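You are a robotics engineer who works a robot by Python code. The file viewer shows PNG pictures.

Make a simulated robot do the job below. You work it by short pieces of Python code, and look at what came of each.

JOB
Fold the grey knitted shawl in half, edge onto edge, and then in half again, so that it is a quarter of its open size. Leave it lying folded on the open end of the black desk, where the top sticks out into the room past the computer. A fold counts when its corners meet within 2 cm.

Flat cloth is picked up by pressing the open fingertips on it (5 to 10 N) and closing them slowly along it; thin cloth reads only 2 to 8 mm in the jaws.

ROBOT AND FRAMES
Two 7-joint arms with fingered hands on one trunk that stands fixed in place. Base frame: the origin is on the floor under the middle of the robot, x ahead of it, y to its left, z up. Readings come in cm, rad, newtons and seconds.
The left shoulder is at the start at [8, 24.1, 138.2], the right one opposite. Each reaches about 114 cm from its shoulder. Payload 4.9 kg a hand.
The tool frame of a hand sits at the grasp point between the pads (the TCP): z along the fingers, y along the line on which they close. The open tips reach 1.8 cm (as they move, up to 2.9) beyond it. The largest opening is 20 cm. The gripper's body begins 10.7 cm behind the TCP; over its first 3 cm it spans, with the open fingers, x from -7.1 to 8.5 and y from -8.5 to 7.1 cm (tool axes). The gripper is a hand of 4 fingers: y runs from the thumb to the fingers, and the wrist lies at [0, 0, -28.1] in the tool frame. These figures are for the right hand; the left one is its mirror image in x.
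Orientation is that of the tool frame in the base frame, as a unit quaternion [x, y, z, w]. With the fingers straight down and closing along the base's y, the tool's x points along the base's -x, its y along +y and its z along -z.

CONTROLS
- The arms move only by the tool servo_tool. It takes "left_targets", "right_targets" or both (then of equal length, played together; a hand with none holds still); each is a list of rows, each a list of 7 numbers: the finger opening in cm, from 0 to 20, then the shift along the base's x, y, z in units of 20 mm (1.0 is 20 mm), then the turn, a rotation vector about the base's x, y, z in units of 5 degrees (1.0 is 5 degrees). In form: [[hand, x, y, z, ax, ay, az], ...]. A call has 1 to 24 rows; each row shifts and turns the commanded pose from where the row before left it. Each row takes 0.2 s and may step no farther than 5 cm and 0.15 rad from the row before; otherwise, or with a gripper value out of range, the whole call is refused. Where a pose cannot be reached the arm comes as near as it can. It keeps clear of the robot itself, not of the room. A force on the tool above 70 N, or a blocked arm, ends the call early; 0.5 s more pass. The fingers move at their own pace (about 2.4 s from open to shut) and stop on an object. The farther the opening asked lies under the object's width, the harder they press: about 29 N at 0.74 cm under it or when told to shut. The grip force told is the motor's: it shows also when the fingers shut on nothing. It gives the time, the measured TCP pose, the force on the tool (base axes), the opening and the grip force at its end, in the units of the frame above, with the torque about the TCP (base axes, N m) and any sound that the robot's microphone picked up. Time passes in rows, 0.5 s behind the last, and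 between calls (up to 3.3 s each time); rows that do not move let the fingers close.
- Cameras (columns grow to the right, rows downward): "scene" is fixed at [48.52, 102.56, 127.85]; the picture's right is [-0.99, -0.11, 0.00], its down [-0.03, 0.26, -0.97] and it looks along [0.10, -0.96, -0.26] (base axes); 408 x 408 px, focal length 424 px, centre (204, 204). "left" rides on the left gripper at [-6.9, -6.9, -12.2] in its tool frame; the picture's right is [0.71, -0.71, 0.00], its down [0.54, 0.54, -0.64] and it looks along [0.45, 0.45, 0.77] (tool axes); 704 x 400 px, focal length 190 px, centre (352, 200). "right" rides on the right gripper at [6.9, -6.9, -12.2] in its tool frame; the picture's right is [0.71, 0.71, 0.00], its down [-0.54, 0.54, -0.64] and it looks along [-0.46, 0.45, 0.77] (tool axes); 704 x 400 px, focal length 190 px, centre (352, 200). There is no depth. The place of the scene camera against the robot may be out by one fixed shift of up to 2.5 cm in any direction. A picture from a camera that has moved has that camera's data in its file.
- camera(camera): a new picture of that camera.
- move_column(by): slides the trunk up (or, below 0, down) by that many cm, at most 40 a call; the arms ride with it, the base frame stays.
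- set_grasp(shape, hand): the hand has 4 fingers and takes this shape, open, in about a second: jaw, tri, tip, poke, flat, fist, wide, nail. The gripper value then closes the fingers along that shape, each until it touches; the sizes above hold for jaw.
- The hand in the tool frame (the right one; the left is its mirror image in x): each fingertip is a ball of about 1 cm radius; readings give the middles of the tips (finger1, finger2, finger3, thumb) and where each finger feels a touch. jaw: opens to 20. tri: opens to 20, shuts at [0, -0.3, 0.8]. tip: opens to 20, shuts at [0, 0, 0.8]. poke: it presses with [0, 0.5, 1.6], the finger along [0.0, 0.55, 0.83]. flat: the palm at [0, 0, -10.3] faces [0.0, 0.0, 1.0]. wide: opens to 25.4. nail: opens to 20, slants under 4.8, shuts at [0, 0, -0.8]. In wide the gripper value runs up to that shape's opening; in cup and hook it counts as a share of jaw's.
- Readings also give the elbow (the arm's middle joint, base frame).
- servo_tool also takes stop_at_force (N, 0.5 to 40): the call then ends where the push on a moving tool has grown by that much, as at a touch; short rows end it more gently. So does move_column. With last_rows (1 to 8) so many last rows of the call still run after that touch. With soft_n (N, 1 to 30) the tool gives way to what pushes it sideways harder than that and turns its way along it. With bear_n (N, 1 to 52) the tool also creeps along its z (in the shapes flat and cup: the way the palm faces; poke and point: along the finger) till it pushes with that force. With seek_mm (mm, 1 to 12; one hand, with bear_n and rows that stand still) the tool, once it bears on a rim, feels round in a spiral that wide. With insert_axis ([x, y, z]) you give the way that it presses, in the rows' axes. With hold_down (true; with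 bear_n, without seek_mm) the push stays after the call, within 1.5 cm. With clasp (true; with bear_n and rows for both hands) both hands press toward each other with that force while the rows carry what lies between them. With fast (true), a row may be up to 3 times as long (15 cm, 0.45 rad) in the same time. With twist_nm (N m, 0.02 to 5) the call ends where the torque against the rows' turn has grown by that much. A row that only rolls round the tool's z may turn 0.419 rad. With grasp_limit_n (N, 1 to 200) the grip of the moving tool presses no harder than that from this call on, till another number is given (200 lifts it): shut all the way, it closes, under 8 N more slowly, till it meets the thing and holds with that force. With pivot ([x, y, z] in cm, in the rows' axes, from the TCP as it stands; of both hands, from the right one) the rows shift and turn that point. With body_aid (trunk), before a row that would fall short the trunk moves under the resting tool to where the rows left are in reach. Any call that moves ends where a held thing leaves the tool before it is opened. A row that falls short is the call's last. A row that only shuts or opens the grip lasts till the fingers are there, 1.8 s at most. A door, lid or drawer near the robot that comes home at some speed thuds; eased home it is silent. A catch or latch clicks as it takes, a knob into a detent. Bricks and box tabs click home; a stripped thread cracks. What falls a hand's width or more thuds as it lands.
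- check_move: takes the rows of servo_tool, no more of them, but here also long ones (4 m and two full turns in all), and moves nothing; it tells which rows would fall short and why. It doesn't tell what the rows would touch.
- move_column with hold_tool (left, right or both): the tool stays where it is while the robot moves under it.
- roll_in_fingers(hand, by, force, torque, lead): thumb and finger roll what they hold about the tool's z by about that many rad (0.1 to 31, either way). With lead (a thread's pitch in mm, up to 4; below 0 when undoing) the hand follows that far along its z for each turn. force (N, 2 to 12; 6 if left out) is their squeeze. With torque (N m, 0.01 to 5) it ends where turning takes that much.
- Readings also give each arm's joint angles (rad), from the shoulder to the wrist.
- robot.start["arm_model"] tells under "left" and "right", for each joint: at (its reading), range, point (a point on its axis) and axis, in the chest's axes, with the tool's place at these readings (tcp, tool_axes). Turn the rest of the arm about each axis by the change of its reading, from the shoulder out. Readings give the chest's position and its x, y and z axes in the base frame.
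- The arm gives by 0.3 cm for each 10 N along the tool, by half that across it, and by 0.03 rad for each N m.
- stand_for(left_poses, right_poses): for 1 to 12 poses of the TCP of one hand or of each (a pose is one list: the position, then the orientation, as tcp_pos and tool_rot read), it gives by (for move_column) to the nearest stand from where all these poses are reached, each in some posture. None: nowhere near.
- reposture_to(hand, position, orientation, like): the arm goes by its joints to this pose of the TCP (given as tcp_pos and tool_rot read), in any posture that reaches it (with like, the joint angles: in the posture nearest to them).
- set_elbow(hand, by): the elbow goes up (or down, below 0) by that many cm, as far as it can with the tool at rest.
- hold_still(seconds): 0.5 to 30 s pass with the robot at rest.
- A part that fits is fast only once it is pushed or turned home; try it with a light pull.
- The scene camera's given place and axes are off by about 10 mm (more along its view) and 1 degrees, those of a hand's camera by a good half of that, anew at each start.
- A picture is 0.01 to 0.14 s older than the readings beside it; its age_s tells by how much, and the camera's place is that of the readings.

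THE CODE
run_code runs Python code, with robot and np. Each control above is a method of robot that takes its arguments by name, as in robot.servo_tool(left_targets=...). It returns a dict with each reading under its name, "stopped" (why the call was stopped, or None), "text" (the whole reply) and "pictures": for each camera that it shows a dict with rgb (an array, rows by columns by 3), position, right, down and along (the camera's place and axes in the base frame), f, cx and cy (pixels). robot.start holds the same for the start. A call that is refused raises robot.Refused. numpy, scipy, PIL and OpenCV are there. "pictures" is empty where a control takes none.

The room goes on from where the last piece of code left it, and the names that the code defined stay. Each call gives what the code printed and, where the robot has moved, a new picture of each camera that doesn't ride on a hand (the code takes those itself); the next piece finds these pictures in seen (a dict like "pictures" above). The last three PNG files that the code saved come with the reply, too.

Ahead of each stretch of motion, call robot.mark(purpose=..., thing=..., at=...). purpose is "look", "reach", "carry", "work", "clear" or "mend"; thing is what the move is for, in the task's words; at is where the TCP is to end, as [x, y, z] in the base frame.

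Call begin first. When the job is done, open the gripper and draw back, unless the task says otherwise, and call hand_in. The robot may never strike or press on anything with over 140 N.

Request:
begin()

```text
The code runs in /workdir/runs/start0.
t: 0.0
left_tcp_pos: [57.0, 14.55, 120.68]
left_tool_rot: [0.001, 1.0, 0.0, -0.001]
left_ft_force: [-0.1, 0.1, 0.6]
left_wrist_torque: [0.0, 0.01, -0.01]
left_gripper_width: 19.98
left_finger_force: 0.1
left_shape: jaw
left_fingertips: [[-10.95, 0.02, 0.87], [0.01, 11.0, 0.79], [11.0, 0.05, 0.8], [0.01, -10.97, 0.82]]
left_joint angles: [0.81, 1.737, -1.419, 2.093, -1.356, 1.618, -0.271]
left_elbow: [41.4, 53.14, 146.27]
right_tcp_pos: [69.43, -42.34, 117.74]
right_tool_rot: [0.0, 1.0, 0.0, -0.001]
right_ft_force: [-0.5, 0.2, -1.1]
right_wrist_torque: [-0.03, 0.03, -0.01]
right_gripper_width: 19.99
right_finger_force: 0.0
right_shape: jaw
right_fingertips: [[10.88, 0.0, 0.82], [-0.02, 10.94, 0.83], [-10.82, -0.01, 0.72], [-0.04, -11.02, 0.75]]
right_joint angles: [-0.506, 1.641, 1.463, 1.672, 1.494, 1.669, 0.398]
right_elbow: [49.03, -6.14, 141.91]
trunk travel left (down, up): [-40.0, 44.0]
chest position: [0.66, 0.17, 138.08]
chest axes: [[1.0, 0.0, -0.0051], [0.0, 1.0, -0.0008], [0.0051, 0.0008, 1.0]]
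at 0 s; pictures: scene
```

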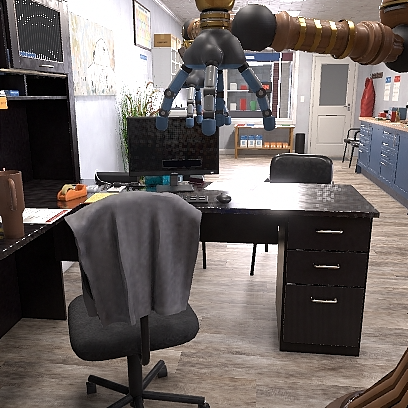

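```python
from PIL import Image
import numpy as np, json
print({k:(v if k not in('pictures','text') else None) for k,v in robot.start.items()})
def save(p,name,scale=1):
    im=Image.fromarray(p['rgb'])
    if scale!=1: im=im.resize((int(im.width*scale),int(im.height*scale)),Image.LANCZOS)
    im.save(name)
P={}
for c in ['scene','left','right']:
    r=robot.camera(camera=c)
    p=r['pictures'][c]; P[c]=p
    print(c,{k:v for k,v in p.items() if k!='rgb'})
    save(p,c+'0.png',3 if c=='scene' else 2)
```

```text
{'stopped': None, 'text': None, 't': 0.0, 'left_tcp_pos': [57.0, 14.55, 120.68], 'left_tool_rot': [0.001, 1.0, 0.0, -0.001], 'left_ft_force': [-0.1, 0.1, 0.6], 'left_wrist_torque': [0.0, 0.01, -0.01], 'left_gripper_width': 19.98, 'left_finger_force': 0.1, 'left_shape': 'jaw', 'left_fingertips': [[-10.95, 0.02, 0.87], [0.01, 11.0, 0.79], [11.0, 0.05, 0.8], [0.01, -10.97, 0.82]], 'left_joint angles': [0.81, 1.737, -1.419, 2.093, -1.356, 1.618, -0.271], 'left_elbow': [41.4, 53.14, 146.27], 'right_tcp_pos': [69.43, -42.34, 117.74], 'right_tool_rot': [0.0, 1.0, 0.0, -0.001], 'right_ft_force': [-0.5, 0.2, -1.1], 'right_wrist_torque': [-0.03, 0.03, -0.01], 'right_gripper_width': 19.99, 'right_finger_force': 0.0, 'right_shape': 'jaw', 'right_fingertips': [[10.88, 0.0, 0.82], [-0.02, 10.94, 0.83], [-10.82, -0.01, 0.72], [-0.04, -11.02, 0.75]], 'right_joint angles': [-0.506, 1.641, 1.463, 1.672, 1.494, 1.669, 0.398], 'right_elbow': [49.03, -6.14, 141.91], 'trunk travel left (down, up)': [-40.0, 44.0], 'chest position': [0.66, 0.17, 138.08], 'chest axes': [[1.0, 0.0, -0.0051], [0.0, 1.0, -0.0008], [0.0051, 0.0008, 1.0]], 'pictures': None, 'arm_model': {'left': {'at': [0.80966, 1.73573, -1.41878, 2.09195, -1.35612, 1.61775, -0.27088], 'range': [[-1.8675, 1.8675], [-1.15192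, 2.16421], [-2.56563, 2.56563], [0.03491, 2.56563], [-2.86234, 2.86234], [-2.00713, 2.00713], [-3.00197, 3.00197]], 'point': [[7.23, 23.98, 11.1], [7.29, 23.99, 0.07], [16.41, 33.57, 2.33], [40.57, 53.03, 8.23], [47.97, 41.43, 9.78], [55.46, 14.41, 11.14], [55.52, 14.42, 4.14]], 'axis': [[-0.0051, -0.0008, 1.0], [0.7241, -0.6897, 0.0032], [-0.6795, -0.7141, -0.1682], [0.2266, 0.0138, -0.9739], [-0.2668, 0.9625, -0.0484], [0.9635, 0.2675, 0.0092], [-0.0093, -0.001, 1.0]], 'slides': [False, False, False, False, False, False, False], 'tcp': [55.72, 14.44, -16.93], 'tool_axes': [[-1.0, 0.0, -0.0093], [0.0, 1.0, 0.001], [0.0093, 0.001, -1.0]]}, 'right': {'at': [-0.50562, 1.64026, 1.46293, 1.67168, 1.49435, 1.66941, 0.39776], 'range': [[-1.8675, 1.8675], [-1.15192, 2.16421], [-2.56563, 2.56563], [0.03491, 2.56563], [-2.86234, 2.86234], [-2.00713, 2.00713], [-3.00197, 3.00197]], 'point': [[7.23, -24.21, 11.07], [7.29, -24.2, 0.03], [18.99, -17.72, 1.03], [48.27, -6.21, 3.81], [57.13, -16.71, 5.5], [67.92, -42.47, 8.34], [67.98, -42.46, 1.34]], 'axis': [[0.0051, 0.0008, -1.0], [0.4844, -0.8749, 0.0018], [0.8724, 0.4831, 0.0743], [0.1177, -0.06, -0.9912], [0.3842, -0.9177, 0.1012], [0.922, 0.387, 0.009], [0.0094, 0.0009, -1.0]], 'slides': [False, False, False, False, False, False, False], 'tcp': [68.18, -42.44, -19.73], 'tool_axes': [[-1.0, 0.0004, -0.0094], [0.0004, 1.0, 0.0009], [0.0094, 0.0009, -1.0]]}}}
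scene {'position': array([ 48.52, 102.56, 127.85]), 'right': array([-0.9943, -0.1069,  0.    ]), 'down': array([-0.028 ,  0.2604, -0.9651]), 'along': array([ 0.1031, -0.9596, -0.2619]), 'f': 423.7, 'cx': 204.0, 'cy': 204.0, 'age_s': 0.028}
left {'position': array([ 63.83,   7.72, 132.85]), 'right': array([-0.7078, -0.7064,  0.0016]), 'down': array([-0.5407,  0.5434,  0.6422]), 'along': array([-0.4545,  0.4537, -0.7665]), 'f': 189.9, 'cx': 352.0, 'cy': 200.0, 'age_s': 0.04}
right {'position': array([ 62.41, -49.17, 130.06]), 'right': array([-7.072e-01,  7.070e-01, -6.000e-04]), 'down': array([0.5422, 0.5428, 0.6414]), 'along': array([ 0.4538,  0.4533, -0.7672]), 'f': 189.9, 'cx': 352.0, 'cy': 200.0, 'age_s': 0.023}
at 0 s; pictures: scene0.png, left0.png, right0.png
```

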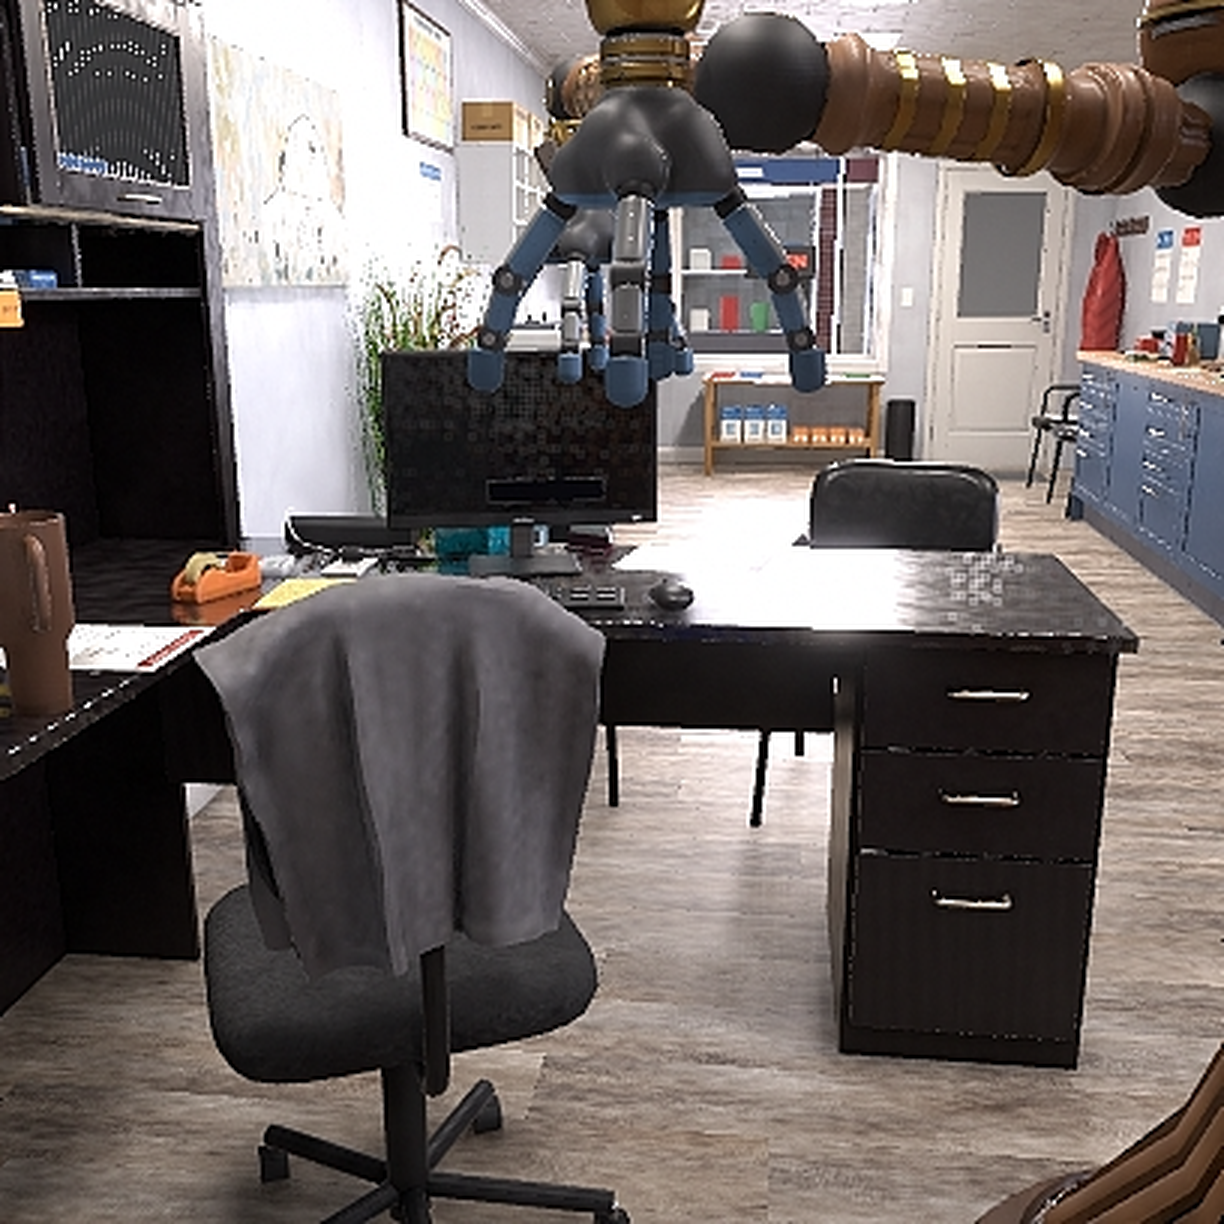

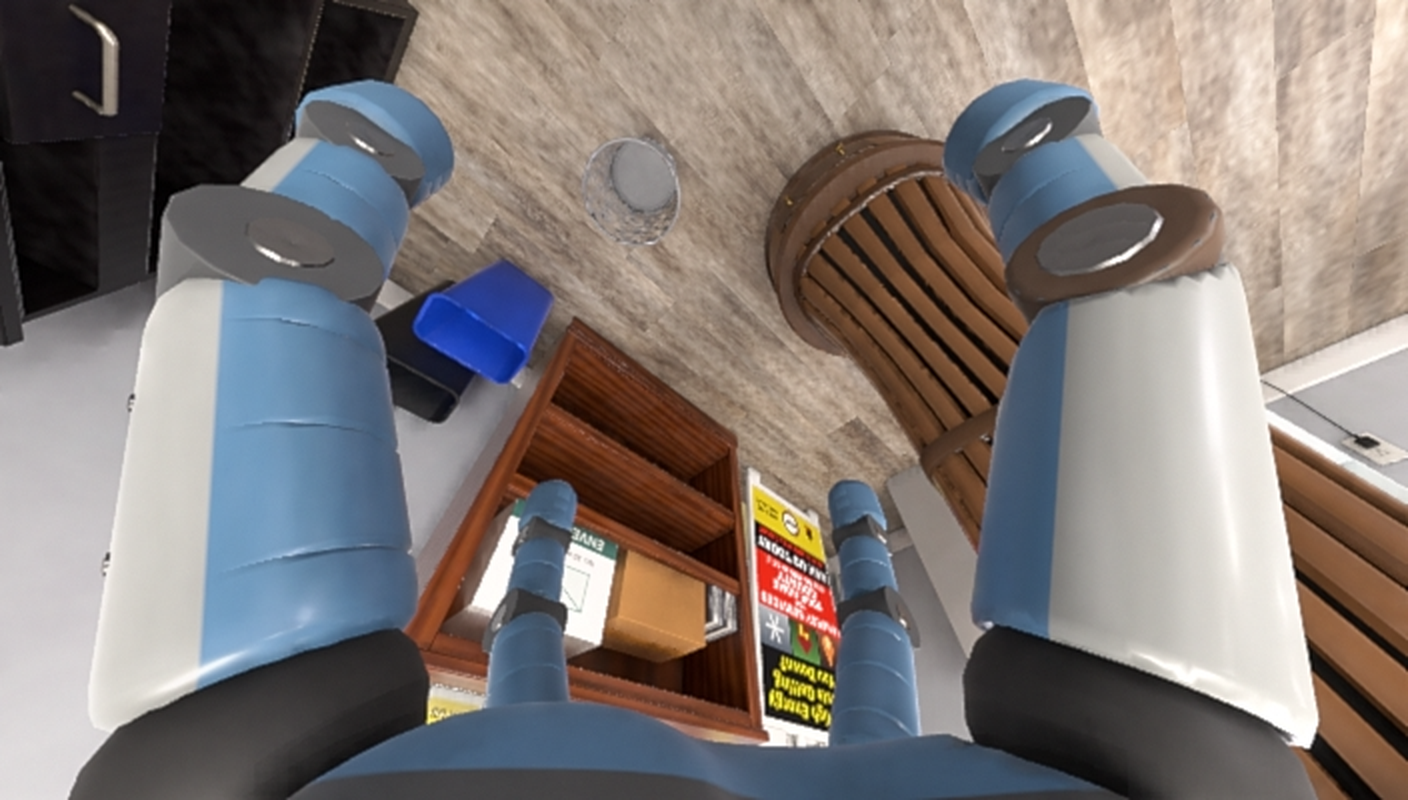

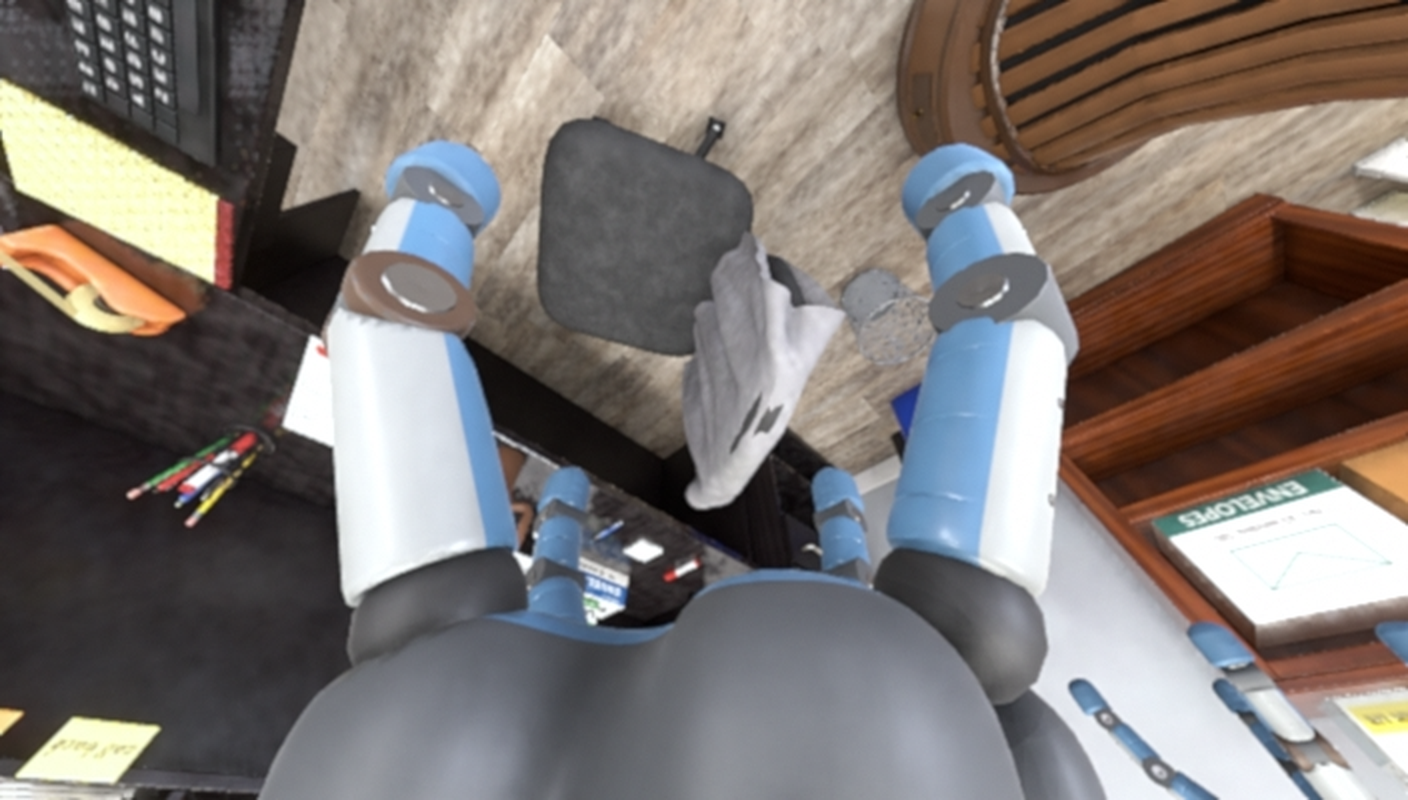

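```python
import cv2
from PIL import ImageDraw
def ray(p,u,v):
    d=p['along']+p['right']*(u-p['cx'])/p['f']+p['down']*(v-p['cy'])/p['f']
    return d
def onz(p,u,v,z):
    d=ray(p,u,v); t=(z-p['position'][2])/d[2]; return p['position']+t*d
def proj(p,X):
    X=np.asarray(X,float)-p['position']
    z=X@p['along']; return np.stack([p['cx']+p['f']*(X@p['right'])/z,p['cy']+p['f']*(X@p['down'])/z],-1)
def tri(*obs):
    A=np.zeros((3,3));b=np.zeros(3);L=[]
    for p,u,v in obs:
        d=ray(p,u,v);d=d/np.linalg.norm(d);M=np.eye(3)-np.outer(d,d);A+=M;b+=M@p['position'];L.append((M,p['position']))
    X=np.linalg.solve(A,b)
    return X.round(1),[round(float(np.linalg.norm(M@(X-o))),2) for M,o in L]
def crop(p,box,name,s=6,gamma=1.0,step=10,pts=None,rgb=None):
    a=(p['rgb'] if rgb is None else rgb)
    x0,y0,x1,y1=box
    a=a[y0:y1,x0:x1].astype(float)/255
    a=(a**gamma*255).clip(0,255).astype(np.uint8)
    im=Image.fromarray(a).resize(((x1-x0)*s,(y1-y0)*s),Image.BICUBIC)
    d=ImageDraw.Draw(im)
    for u in range((x0//step+1)*step,x1,step):
        d.line([((u-x0)*s,0),((u-x0)*s,8)],fill=(255,255,0)); d.text(((u-x0)*s+2,8),str(u),fill=(255,255,0))
    for v in range((y0//step+1)*step,y1,step):
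        d.line([(0,(v-y0)*s),(8,(v-y0)*s)],fill=(255,255,0)); d.text((10,(v-y0)*s-4),str(v),fill=(255,255,0))
    if pts is not None:
        for u,v in pts:
            X=(u-x0)*s;Y=(v-y0)*s; d.ellipse([X-3,Y-3,X+3,Y+3],outline=(255,0,0))
    im.save(name)
def avg(cam,n=6):
    ps=[robot.camera(camera=cam)['pictures'][cam] for i in range(n)]
    p=dict(ps[-1]); p['rgb']=np.mean([q['rgb'].astype(float) for q in ps],0).round().astype(np.uint8); return p
S0=avg('scene');R0=avg('right');L0=avg('left')
crop(S0,(50,175,220,345),'a.png',7,0.7)
crop(R0,(320,100,440,270),'b.png',7,1.0)
crop(S0,(180,150,400,260),'c.png',6,0.8)
for uv in [(379,214),(351,185),(200,209),(270,182)]:
    print(uv,onz(S0,*uv,75))
for uv in [(359,355),(280,351)]:
    print(uv,onz(S0,*uv,0))
```

```text
(379, 214) [ -8.70327529 -82.64412045  75.        ]
(351, 185) [  -9.64551694 -141.20374725   75.        ]
(200, 209) [ 70.20937331 -82.22287694  75.        ]
(270, 182) [  35.96087618 -144.42916967   75.        ]
(359, 355) [ -8.58781685 -88.61032051   0.        ]
(280, 351) [ 3.03164963e+01 -8.77855053e+01  1.42108547e-14]
at 0 s; pictures: a.png, b.png, c.png
```

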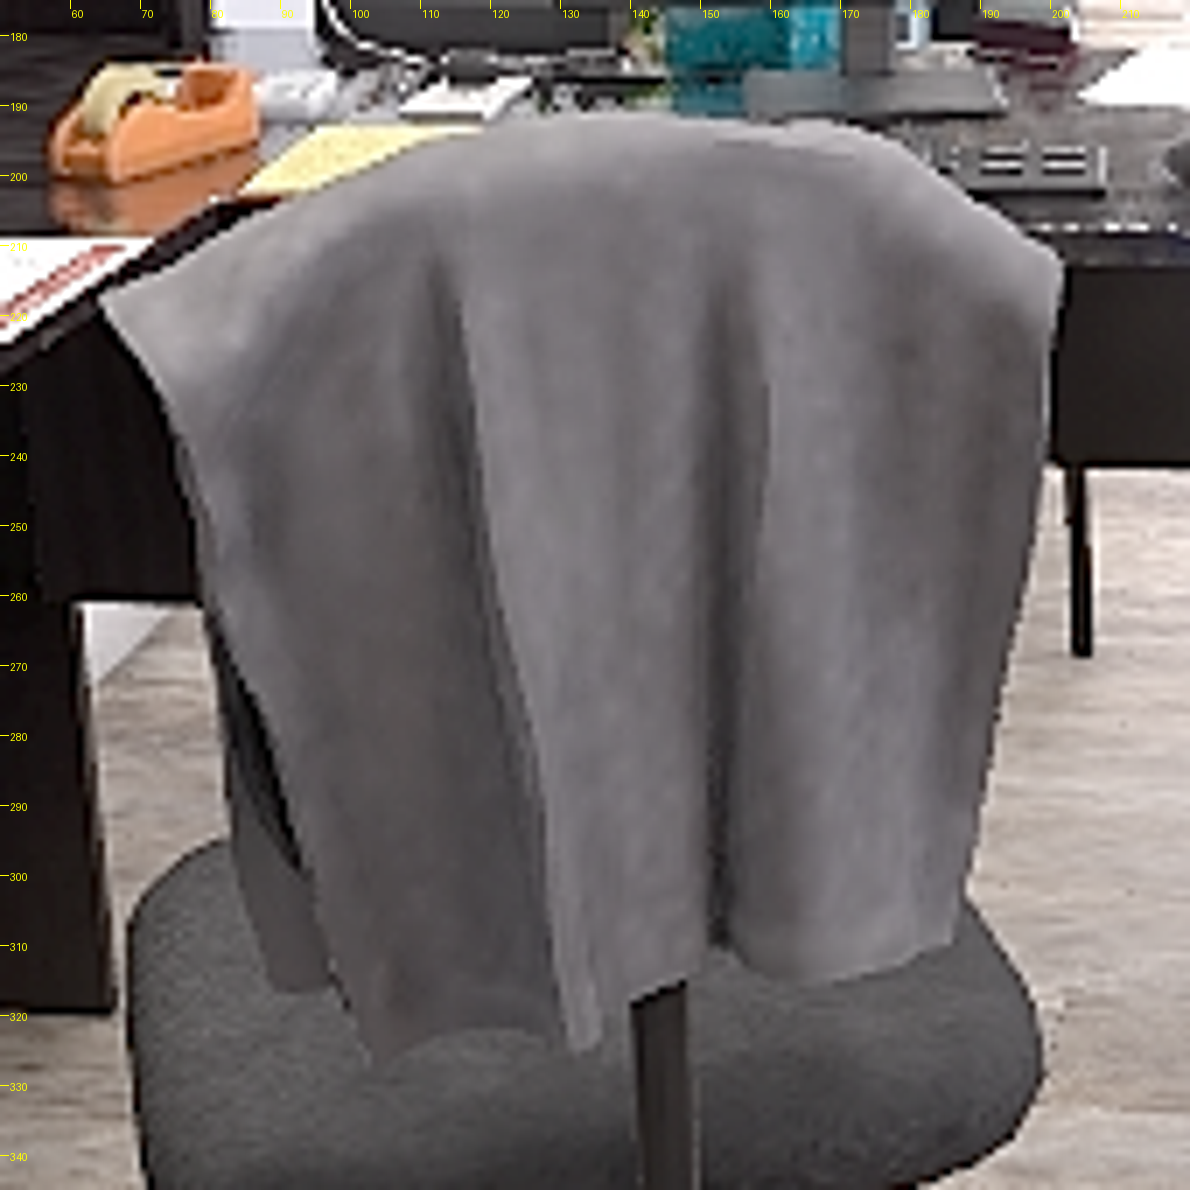

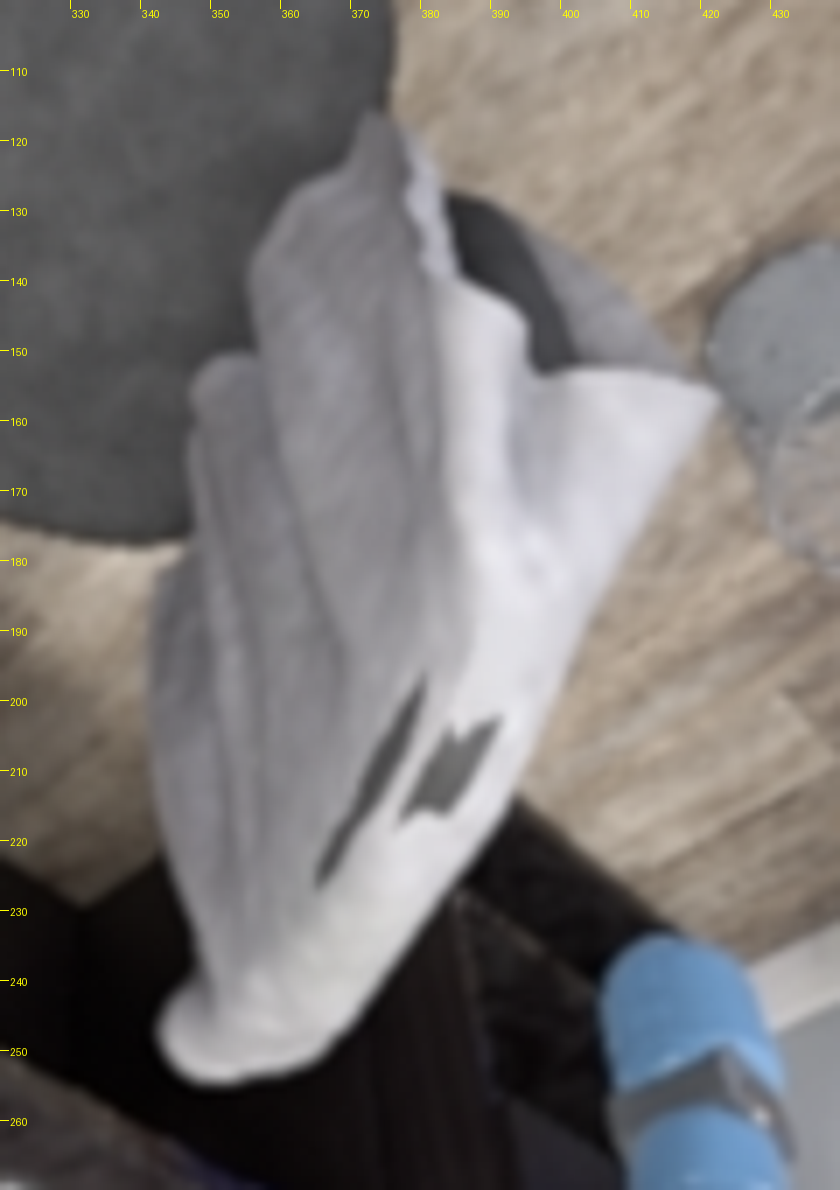

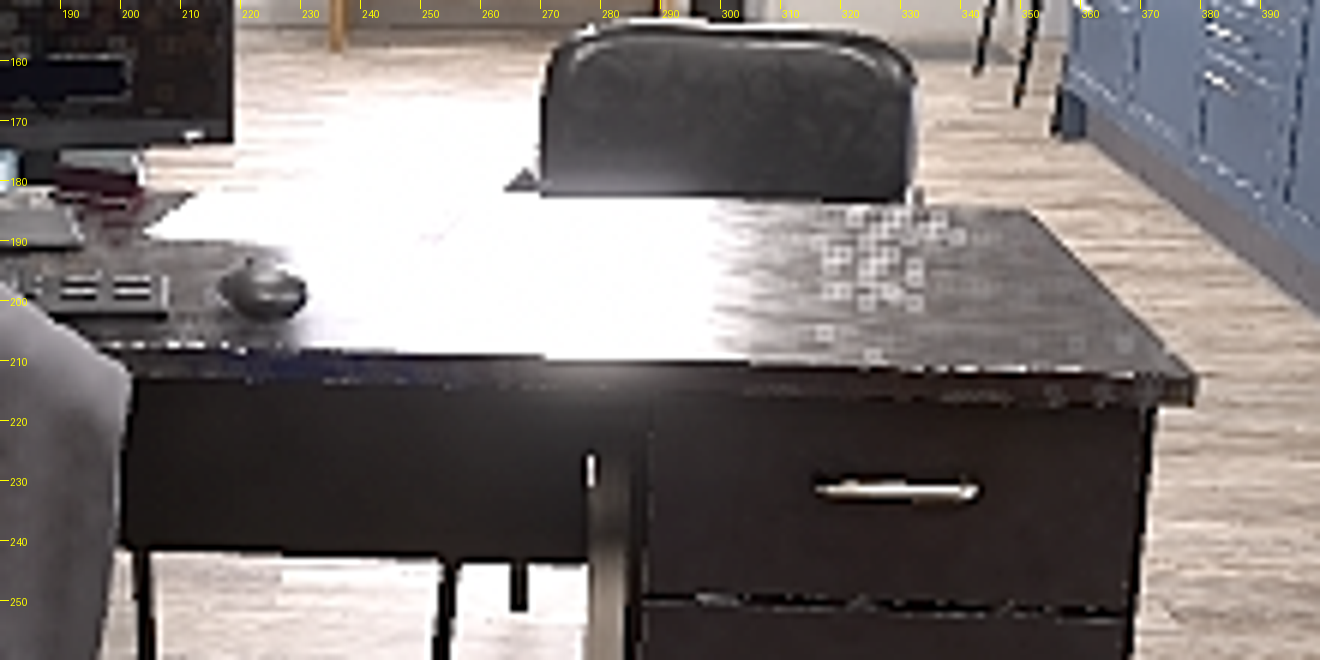

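```python
for a,b in [((201.5,212),(422,157)),((201.5,212),(395,146)),((201.5,212),(385,140)),((64.5,217.5),(350,254)),((64.5,217.5),(345,250)),((64.5,217.5),(365,251)),((160,196),(385,210)),((88,315),(342,185)),((186,309),(395,133)),((186,309),(373,116))]:
    print(a,b,tri((S0,*a),(R0,*b)))
# desk things
for n,a,b in [('notepad corner',(84,203),(113,144)),('notepad corner2',(84,203),(116,102)),('tape',(60,199),(80,165))]:
    print(n,tri((S0,*a),(R0,*b)))
crop(R0,(0,0,200,200),'a.png',5,0.7)
for z in (74,76):
  print([onz(R0,*uv,z).round(1) for uv in [(152,0),(119,144),(116,102),(113,144),(107,80),(265,235),(355,275)]])
```

```text
(201.5, 212) (422, 157) (array([ 64.2, -24. ,  90.8]), [1.27, 1.27])
(201.5, 212) (395, 146) (array([ 66. , -29.8,  89.4]), [2.41, 2.41])
(201.5, 212) (385, 140) (array([ 66.5, -32.3,  88.7]), [2.68, 2.68])
(64.5, 217.5) (350, 254) (array([101.8, -10.5,  92. ]), [0.42, 0.42])
(64.5, 217.5) (345, 250) (array([102.5, -12.3,  91.3]), [0.18, 0.18])
(64.5, 217.5) (365, 251) (array([99.1, -6.9, 92.1]), [1.1, 1.1])
(160, 196) (385, 210) (array([ 77. , -22.4,  96.7]), [1.58, 1.58])
(88, 315) (342, 185) (array([100.6, -16.5,  57.4]), [1.42, 1.42])
(186, 309) (395, 133) (array([ 68.6, -19.3,  59.4]), [1.11, 1.11])
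(186, 309) (373, 116) (array([ 70.5, -28.4,  54.4]), [1.66, 1.66])
notepad corner (array([125.5, -81.5,  77.4]), [1.3, 1.3])
notepad corner2 (array([123.7, -87.5,  72.2]), [4.25, 4.25])
tape (array([139.8, -87. ,  78. ]), [1.68, 1.68])
[array([ 86.8, -82.7,  74. ]), array([130.6, -82.9,  74. ]), array([116.2, -85.2,  74. ]), array([131.9, -84.2,  74. ]), array([111.4, -87.5,  74. ]), array([138.3, -29.3,  74. ]), array([134.1,  24.9,  74. ])]
[array([ 85.9, -81.5,  76. ]), array([128.1, -81.7,  76. ]), array([114.3, -83.9,  76. ]), array([129.4, -82.9,  76. ]), array([109.6, -86.2,  76. ]), array([135.6, -30. ,  76. ]), array([131.5,  22.2,  76. ])]
at 0 s; pictures: a.png
```

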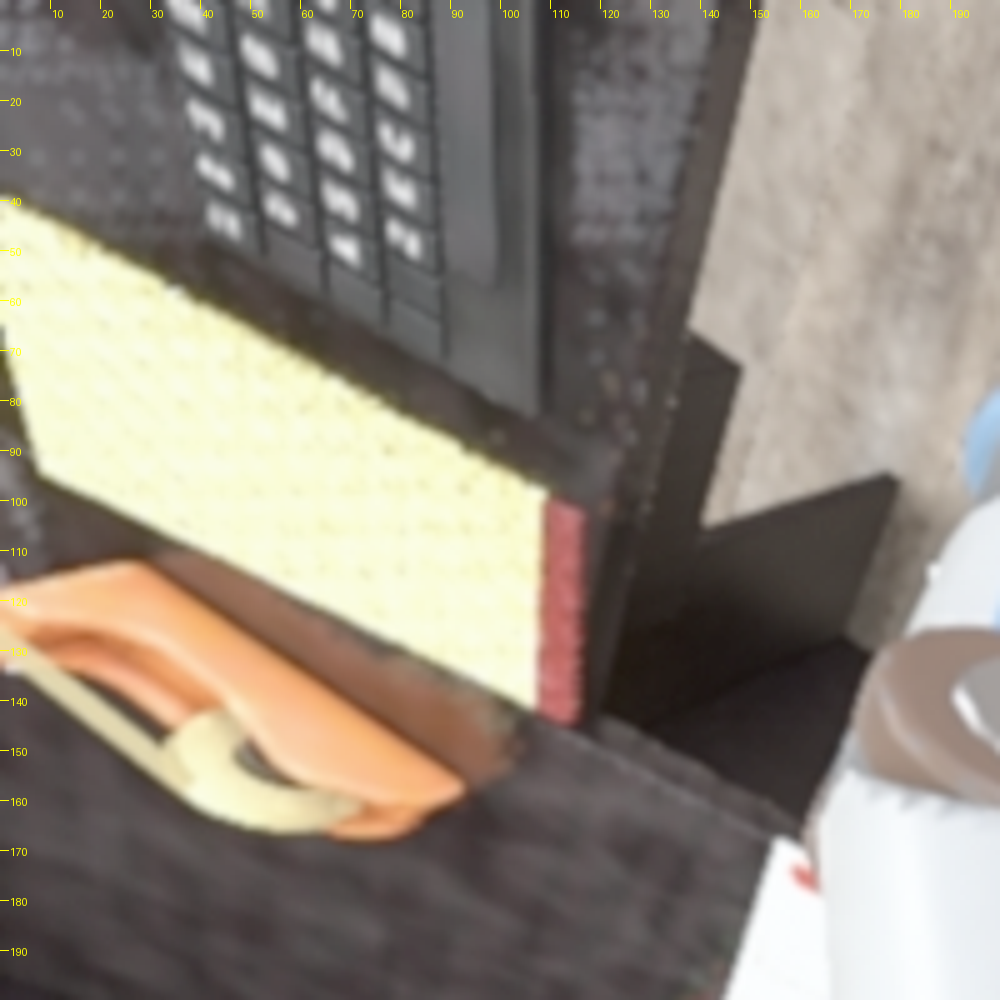

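```python
import time, os, shutil
print(os.cpu_count(), shutil.which('gcc'), shutil.which('cc'), shutil.which('g++'))
from scipy.spatial.transform import Rotation as Rot
def frame(z,y):
    z=np.array(z,float);z/=np.linalg.norm(z);y=np.array(y,float);y-=z*(y@z);y/=np.linalg.norm(y)
    return np.stack([np.cross(y,z),y,z],1)
def pose(p,R): return [float(a) for a in p]+[float(a) for a in Rot.from_matrix(R).as_quat()]
t=time.time()
r=robot.stand_for(left_poses=[pose([55,-70,85],frame([0.4,-0.9,-0.1],[0,0,1]))])
print(r, time.time()-t)
for x in (15,30,45,60):
    for y in (-60,-70,-78,-85):
        res=[]
        for zd in ([ (x-8)/100,(y-24)/100,-0.15],[ (x-8)/100-0.4,(y-24)/100,-0.15]):
            r=robot.stand_for(left_poses=[pose([x,y,85],frame(zd,[0,0,1]))])
            res.append(r.get('by'))
        print(x,y,res,round(time.time()-t,1))
```

```text
2 None None None
{'stopped': None, 'text': 'by: -40.0', 'by': -40.0, 'pictures': {}} 0.19132733345031738
15 -60 [-10.0, -20.0] 0.5
15 -70 [-30.0, -40.0] 0.7
15 -78 [-40.0, -40.0] 1.0
15 -85 [-40.0, None] 1.3
30 -60 [-20.0, -20.0] 1.6
30 -70 [-40.0, -40.0] 1.8
30 -78 [-40.0, -40.0] 2.1
30 -85 [None, None] 2.4
45 -60 [-30.0, -40.0] 2.6
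45 -70 [-40.0, -40.0] 2.9
45 -78 [-40.0, None] 3.2
45 -85 [None, None] 3.4
60 -60 [-40.0, -40.0] 3.7
60 -70 [-40.0, None] 3.9
60 -78 [None, None] 4.2
60 -85 [None, None] 4.5
at 0 s; pictures: scene
```

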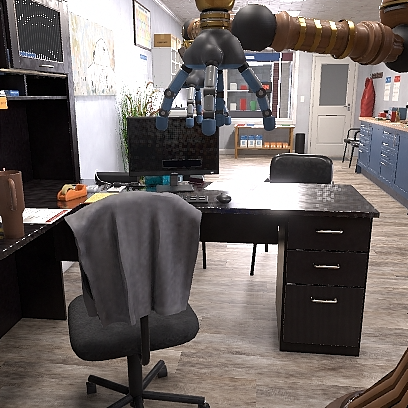

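```python
import importlib
for m in ('numba','mujoco','torch','jax','matplotlib','sklearn','skimage'):
    print(m, importlib.util.find_spec(m) is not None)
AM=robot.start['arm_model']
CH=np.array(robot.start['chest axes']).T  # columns = axes
CP=np.array(robot.start['chest position'])
def rotm(a,t):
    K=np.array([[0,-a[2],a[1]],[a[2],0,-a[0]],[-a[1],a[0],0]])
    return np.eye(3)+np.sin(t)*K+(1-np.cos(t))*K@K
_M={h:dict(at=np.array(AM[h]['at']),pt=np.array(AM[h]['point']),ax=np.array(AM[h]['axis'])/np.linalg.norm(AM[h]['axis'],axis=1)[:,None],tcp=np.array(AM[h]['tcp']),R=np.array(AM[h]['tool_axes']).T,rg=np.array(AM[h]['range'])) for h in AM}
def fk(h,q,dz=0):
    m=_M[h];R=CH.copy();t=CP+[0,0,dz];pts=[];axs=[]
    for i in range(7):
        p=R@m['pt'][i]+t;a=R@m['ax'][i];pts.append(p);axs.append(a)
        Q=rotm(a,q[i]-m['at'][i]);R=Q@R;t=Q@(t-p)+p
    return R@m['tcp']+t,R@m['R'],np.array(pts),np.array(axs)
for h in ('left','right'):
    p,R,pts,axs=fk(h,robot.start[h+'_joint angles']);print(p.round(2),robot.start[h+'_tcp_pos'],R.round(3),pts.round(1))
def tips(r,h):
    R=Rot.from_quat(r[h+'_tool_rot']).as_matrix();return np.array(r[h+'_tcp_pos'])+np.array(r[h+'_fingertips'])@R.T
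T=np.vstack([tips(robot.start,'left'),tips(robot.start,'right')])
uv=proj(S0,T);print(uv.round(1))
crop(S0,(145,90,290,145),'a.png',9,1.0,pts=uv)
crop(S0,(170,0,408,90),'b.png',6,0.7,pts=proj(S0,np.vstack([fk(h,robot.start[h+'_joint angles'])[2] for h in ('left','right')])))
crop(R0,(150,40,560,300),'c.png',3,1.0,pts=proj(R0,T[4:]),step=20)
```

```text
numba False
mujoco True
torch False
jax False
matplotlib False
sklearn False
skimage False
[ 56.26  14.63 120.87] [57.0, 14.55, 120.68] [[-1.     0.001  0.005]
 [ 0.001  1.     0.002]
 [-0.005  0.002 -1.   ]] [[  7.9  24.2 149.1]
 [  8.   24.2 138.1]
 [ 17.1  33.7 140.3]
 [ 41.3  53.2 146.1]
 [ 48.7  41.6 147.6]
 [ 56.1  14.6 148.9]
 [ 56.2  14.6 141.9]]
[ 68.74 -42.27 118.06] [69.43, -42.34, 117.74] [[-1.     0.001  0.005]
 [ 0.001  1.     0.   ]
 [-0.005  0.    -1.   ]] [[  7.9 -24.  149.1]
 [  8.  -24.  138.1]
 [ 19.7 -17.5 139. ]
 [ 48.9  -6.  141.7]
 [ 57.8 -16.5 143.3]
 [ 68.6 -42.3 146.1]
 [ 68.6 -42.3 139.1]]
[[156.6 129. ]
 [202.8 134.5]
 [262.5 129.5]
 [213.4 124.8]
 [220.4 122.5]
 [183.4 125. ]
 [157.1 121.8]
 [192.6 119.9]]
at 0 s; pictures: a.png, b.png, c.png
```

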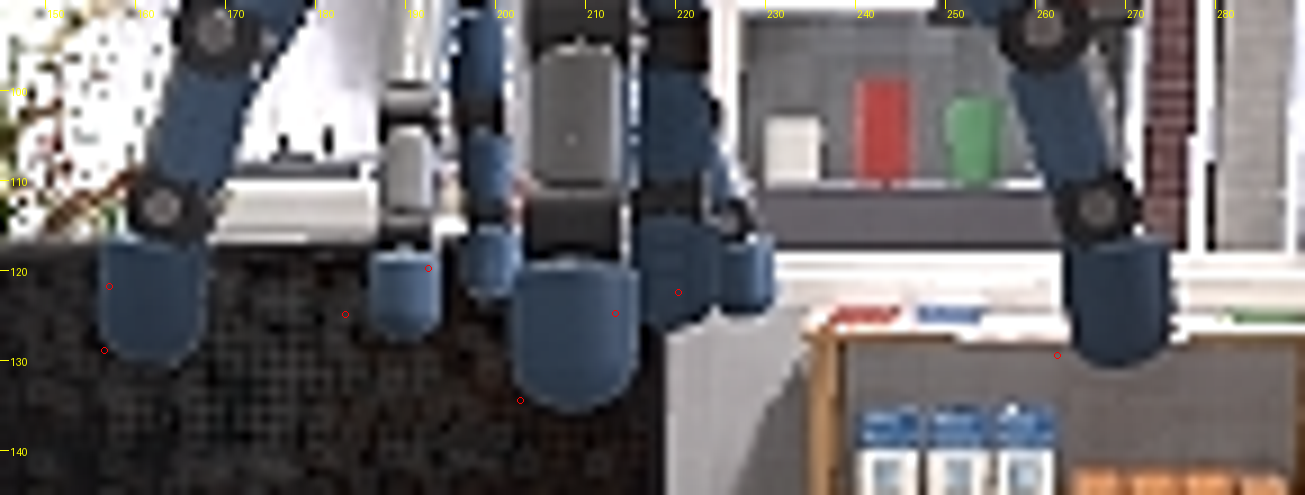

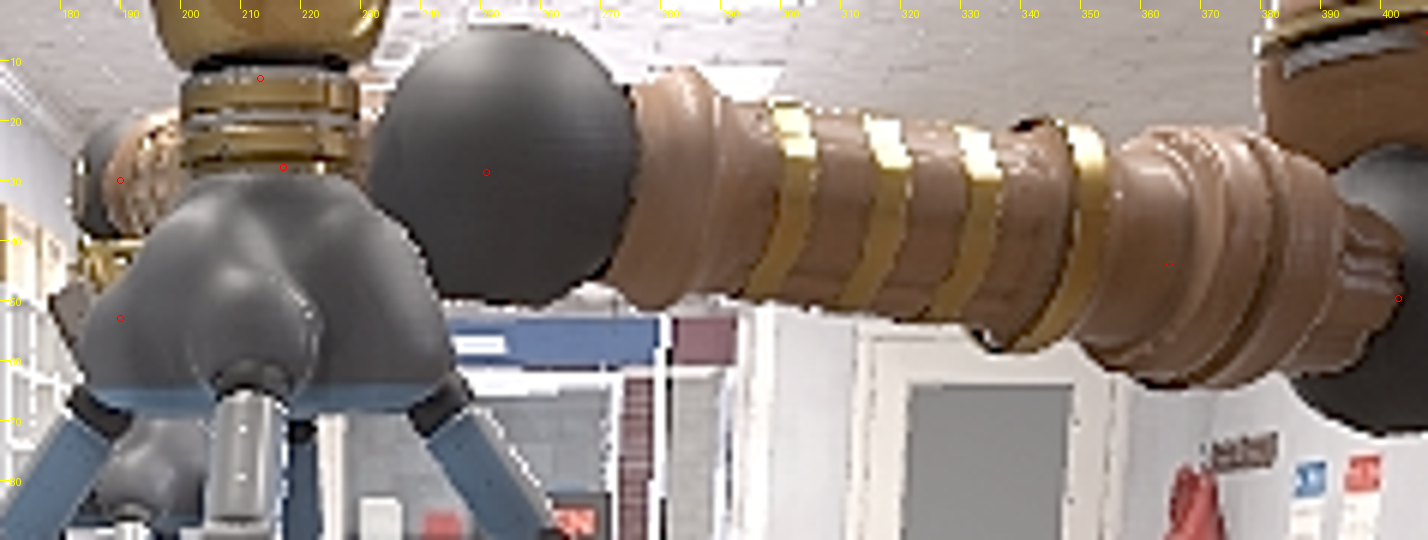

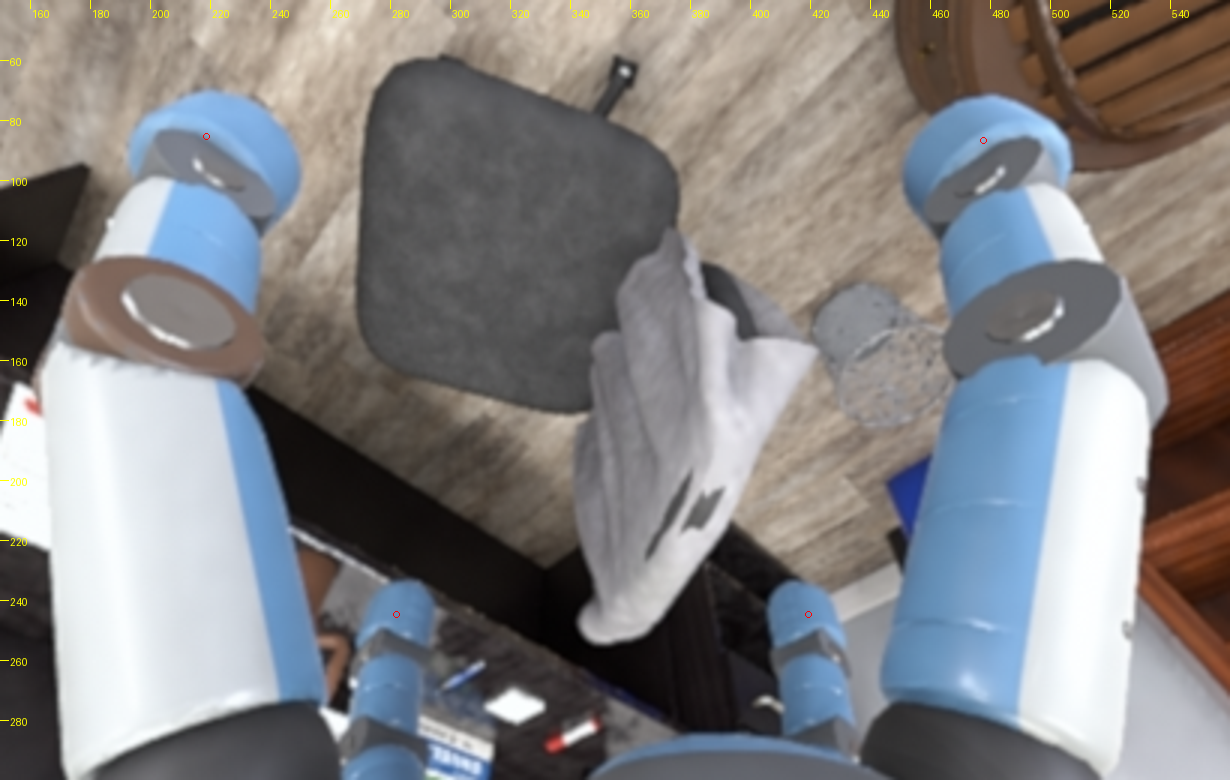

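```python
from scipy.optimize import least_squares
obs3=[T[0],T[1],T[2],T[3],T[4],T[5],T[7]]
obs2=[(162,126.1),(208.8,130.3),(269,126.1),(219,122.7),(227,122.2),(190,124.8),(199.3,120.4)]
obs3.append(np.array(robot.start['left_elbow']));obs2.append((253.5,27.5))
def adj(p,x):
    q=dict(p);Q=Rot.from_rotvec(x[3:]).as_matrix();q['position']=p['position']+x[:3]
    for k in('right','down','along'):q[k]=Q@p[k]
    return q
def res(x):
    e=(proj(adj(P['scene'],x),np.array(obs3))-np.array(obs2))/0.5; e[-1]*=0.3
    return np.r_[e.ravel(),x[:3]/1.7,x[3:]/0.015]
sx=least_squares(res,np.zeros(6)).x;print(sx,res(sx).round(1))
def SC(p): return adj(p,sx)
S1=SC(S0)
for z in (74,76):
  print([onz(S1,*uv,z).round(1) for uv in [(379.5,212.5),(351,185),(200,207.5),(270,182),(217,200),(231,201),(250,190)]])
print([onz(S1,*uv,0).round(1) for uv in [(359,355),(280,351)]])
for a,b in [((201.5,212),(422,157)),((64.5,217.5),(350,254)),((160,196),(385,210)),((88,315),(342,185)),((186,309),(395,133)),((84,203),(113,144))]:
    print(a,b,tri((S1,*a),(R0,*b)))
state=dict(robot.start)
def cur(h): return np.array(state[h+'_tcp_pos']),Rot.from_quat(state[h+'_tool_rot']).as_matrix()
def torows(p0,R0_,wps):
    rows=[]
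    for p,R,g in wps:
        rows.append([float(g)]+list(map(float,(np.array(p)-p0)/2))+list(map(float,np.degrees(Rot.from_matrix(R@R0_.T).as_rotvec())/5)))
        p0=np.array(p,float);R0_=R
    return rows
def dirv(az,el): az=np.radians(az);el=np.radians(el);return np.array([np.cos(az)*np.cos(el),np.sin(az)*np.cos(el),np.sin(el)])
def chk(L,Rr):
    kw={}
    if L: kw['left_targets']=torows(*cur('left'),L)
    if Rr: kw['right_targets']=torows(*cur('right'),Rr)
    try: return robot.check_move(**kw)['text']
    except robot.Refused as e: return 'REF '+str(e)
FL=lambda az,el:frame(dirv(az,el),dirv(az+90,0))
L=[([70,-20,135],FL(-30,-40),0)]+[([x,-79,135],FL(-92,-10),0) for x in (45,35,25,20,15,10,5)]
Rr=[([65,-80,135],FL(-45,-60),0)]+[([x,-122,135],FL(-90,-45),0) for x in (45,35,25,20,15,10,5)]
print(chk(L,Rr))
```

```text
[-4.12904613e+00  2.42798784e+01  4.18394748e+00  2.10355286e-02
 -2.69025781e-02  2.28198241e-02] [ 20.6   7.   -1.8   6.7 -28.1   3.6  -3.5   3.5  -4.   -4.    6.9  -2.6
   4.1  -4.6  17.  -26.7  -2.4  14.3   2.5   1.4  -1.8   1.5]
[array([ -7.7, -60.1,  74. ]), array([  -5.5, -111.2,   74. ]), array([ 73. , -65.1,  74. ]), array([  39. , -118.2,   74. ]), array([ 66.2, -78.5,  74. ]), array([ 59. , -76.9,  74. ]), array([ 50.2, -99.1,  74. ])]
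[array([ -5.9, -53.7,  76. ]), array([  -3.8, -103. ,   76. ]), array([ 72.1, -58.5,  76. ]), array([  39.2, -109.7,   76. ]), array([ 65.5, -71.5,  76. ]), array([ 58.5, -69.9,  76. ]), array([ 50. , -91.3,  76. ])]
[array([ -4.4, -61. ,   0. ]), array([ 34. , -60.8,   0. ])]
(201.5, 212) (422, 157) (array([ 65.9, -20.5,  85.8]), [0.03, 0.03])
(64.5, 217.5) (350, 254) (array([109.8,  -3.8,  87.3]), [1.65, 1.65])
(160, 196) (385, 210) (array([ 80.7, -18.2,  92.5]), [0.13, 0.13])
(88, 315) (342, 185) (array([109.2, -10.7,  46.4]), [0.82, 0.82])
(186, 309) (395, 133) (array([ 71.5, -14.6,  48.8]), [0.7, 0.7])
(84, 203) (113, 144) (array([140.7, -88.2,  68.2]), [1.05, 1.05])
left hand would fall short: row 2, 3 (row 2: the arm would meet the other arm; short by 56.1 cm and 1.047 rad; another posture of the arm reaches the last pose; with body_aid the robot looks for a place from which the rows are in reach)
right hand would fall short: row 2, 8 (row 2: the arm is stretched; short by 2.4 cm and 0.035 rad; another posture of the arm reaches the last pose; with body_aid the robot looks for a place from which the rows are in reach)
left fingertips at the last pose, as now bent (base frame): [[4.8, -81.7, 145.8], [15.8, -80.2, 134.9], [4.8, -77.9, 124.1], [-6.2, -79.4, 134.9]]
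right fingertips at the last pose, as now bent (base frame): [[4.8, -114.9, 126.8], [15.7, -122.6, 134.6], [4.8, -130.3, 142.3], [-6.2, -122.6, 134.6]]
at 0 s; pictures: scene
```

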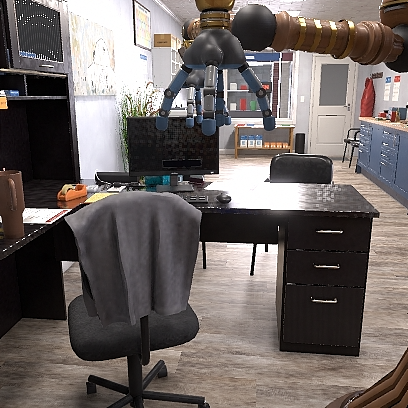

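```python
obs3[-1]=np.array(robot.start['right_elbow'])
sx=least_squares(res,np.zeros(6)).x;print(sx.round(3),res(sx).round(1))
S1=SC(S0)
for z in (74,76):
  print([onz(S1,*uv,z).round(1) for uv in [(379.5,212.5),(351,185),(200,207.5),(270,182),(217,200),(231,201),(250,190)]])
print([onz(S1,*uv,0).round(1) for uv in [(359,355),(280,351)]])
for a,b in [((201.5,212),(422,157)),((64.5,217.5),(350,254)),((160,196),(385,210)),((88,315),(342,185)),((186,309),(395,133)),((84,203),(113,144))]:
    print(a,b,tri((S1,*a),(R0,*b)))
crop(L0,(380,50,704,400),'a.png',3,0.8,step=20)
```

```text
[-0.325 -0.085 -1.585 -0.01  -0.008  0.017] [ 0.8  0.5 -0.7  0.2 -0.6 -0.2  0.9 -0.2 -0.3  0.4 -0.4 -0.1 -0.4 -0.2
  1.9 -1.2 -0.2 -0.1 -0.9 -0.7 -0.6  1.1]
[array([ -7.2, -89.7,  74. ]), array([  -6.9, -149.5,   74. ]), array([ 74.5, -90.5,  74. ]), array([  39.9, -154.1,   74. ]), array([  67.8, -105.9,   74. ]), array([  60.6, -104.5,   74. ]), array([  51.6, -130.7,   74. ])]
[array([ -5.1, -82.3,  76. ]), array([  -4.8, -139.8,   76. ]), array([ 73.5, -83.1,  76. ]), array([  40.3, -144.3,   76. ]), array([ 67.1, -97.9,  76. ]), array([ 60.2, -96.6,  76. ]), array([  51.5, -121.7,   76. ])]
[array([ -4.6, -90.7,   0. ]), array([ 34.2, -89.7,   0. ])]
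(201.5, 212) (422, 157) (array([ 65.2, -23.7,  90.7]), [0.25, 0.25])
(64.5, 217.5) (350, 254) (array([103.1,  -9.6,  91.7]), [0.2, 0.2])
(160, 196) (385, 210) (array([ 78.2, -21.7,  96.3]), [0.72, 0.72])
(88, 315) (342, 185) (array([101.8, -16.1,  57.2]), [0.44, 0.44])
(186, 309) (395, 133) (array([ 69.7, -19.2,  59.4]), [0.02, 0.02])
(84, 203) (113, 144) (array([128.5, -82.4,  76.9]), [0.11, 0.11])
at 0 s; pictures: a.png
```

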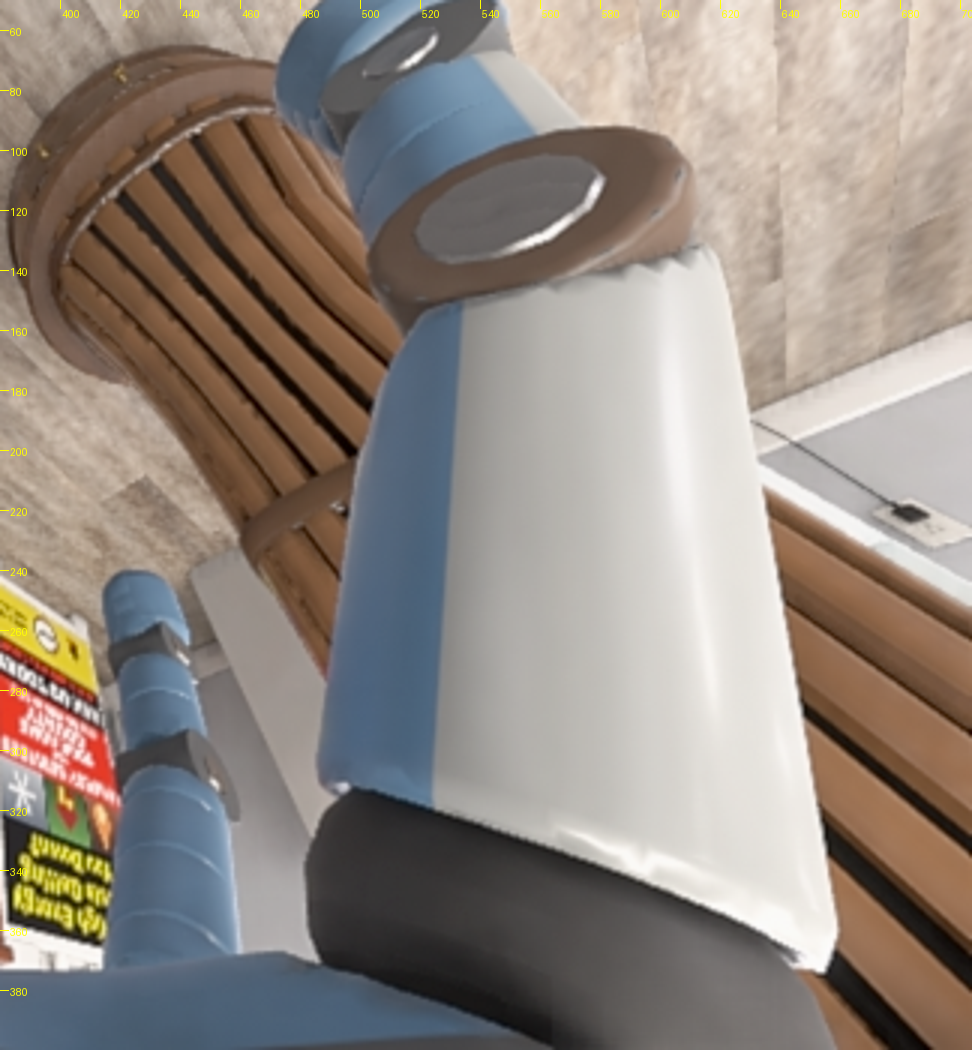

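```python
pl,Rl=cur('left');pr,Rr0=cur('right')
def chk2(L,Rr):
    t=chk(L,Rr); return '\n'.join(l for l in t.split('\n') if 'fingertips' not in l)
Rpre=[([60,-85,130],FL(-45,-70),0),([10,-122,135],FL(-90,-45),0)]
for x in (45,35,25,15,8):
    L=[(pl,Rl,0)]*2+[([75,-20,135],FL(-30,-40),0),([55,-65,130],FL(-75,-15),0),([x,-79,130],FL(-92,-10),0)]
    Rr=Rpre+[Rpre[-1]]*3
    print(x,chk2(L,Rr))
```

```text
45 every row is in reach
35 left hand would fall short: row 5 (row 5: the arm would meet the other arm; short by 6.8 cm and 0.087 rad; another posture of the arm reaches the last pose; with body_aid the robot looks for a place from which the rows are in reach)
25 left hand would fall short: row 5 (row 5: the arm would meet the other arm; short by 16.2 cm and 0.157 rad; another posture of the arm reaches the last pose; with body_aid the robot looks for a place from which the rows are in reach)
15 left hand would fall short: row 5 (row 5: the arm would meet the other arm; short by 24.9 cm and 0.192 rad; another posture of the arm reaches the last pose; with body_aid the robot looks for a place from which the rows are in reach)
8 left hand would fall short: row 5 (row 5: the arm would meet the other arm; short by 31.9 cm and 0.209 rad; another posture of the arm reaches the last pose; with body_aid the robot looks for a place from which the rows are in reach)
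at 0 s; pictures: scene
```

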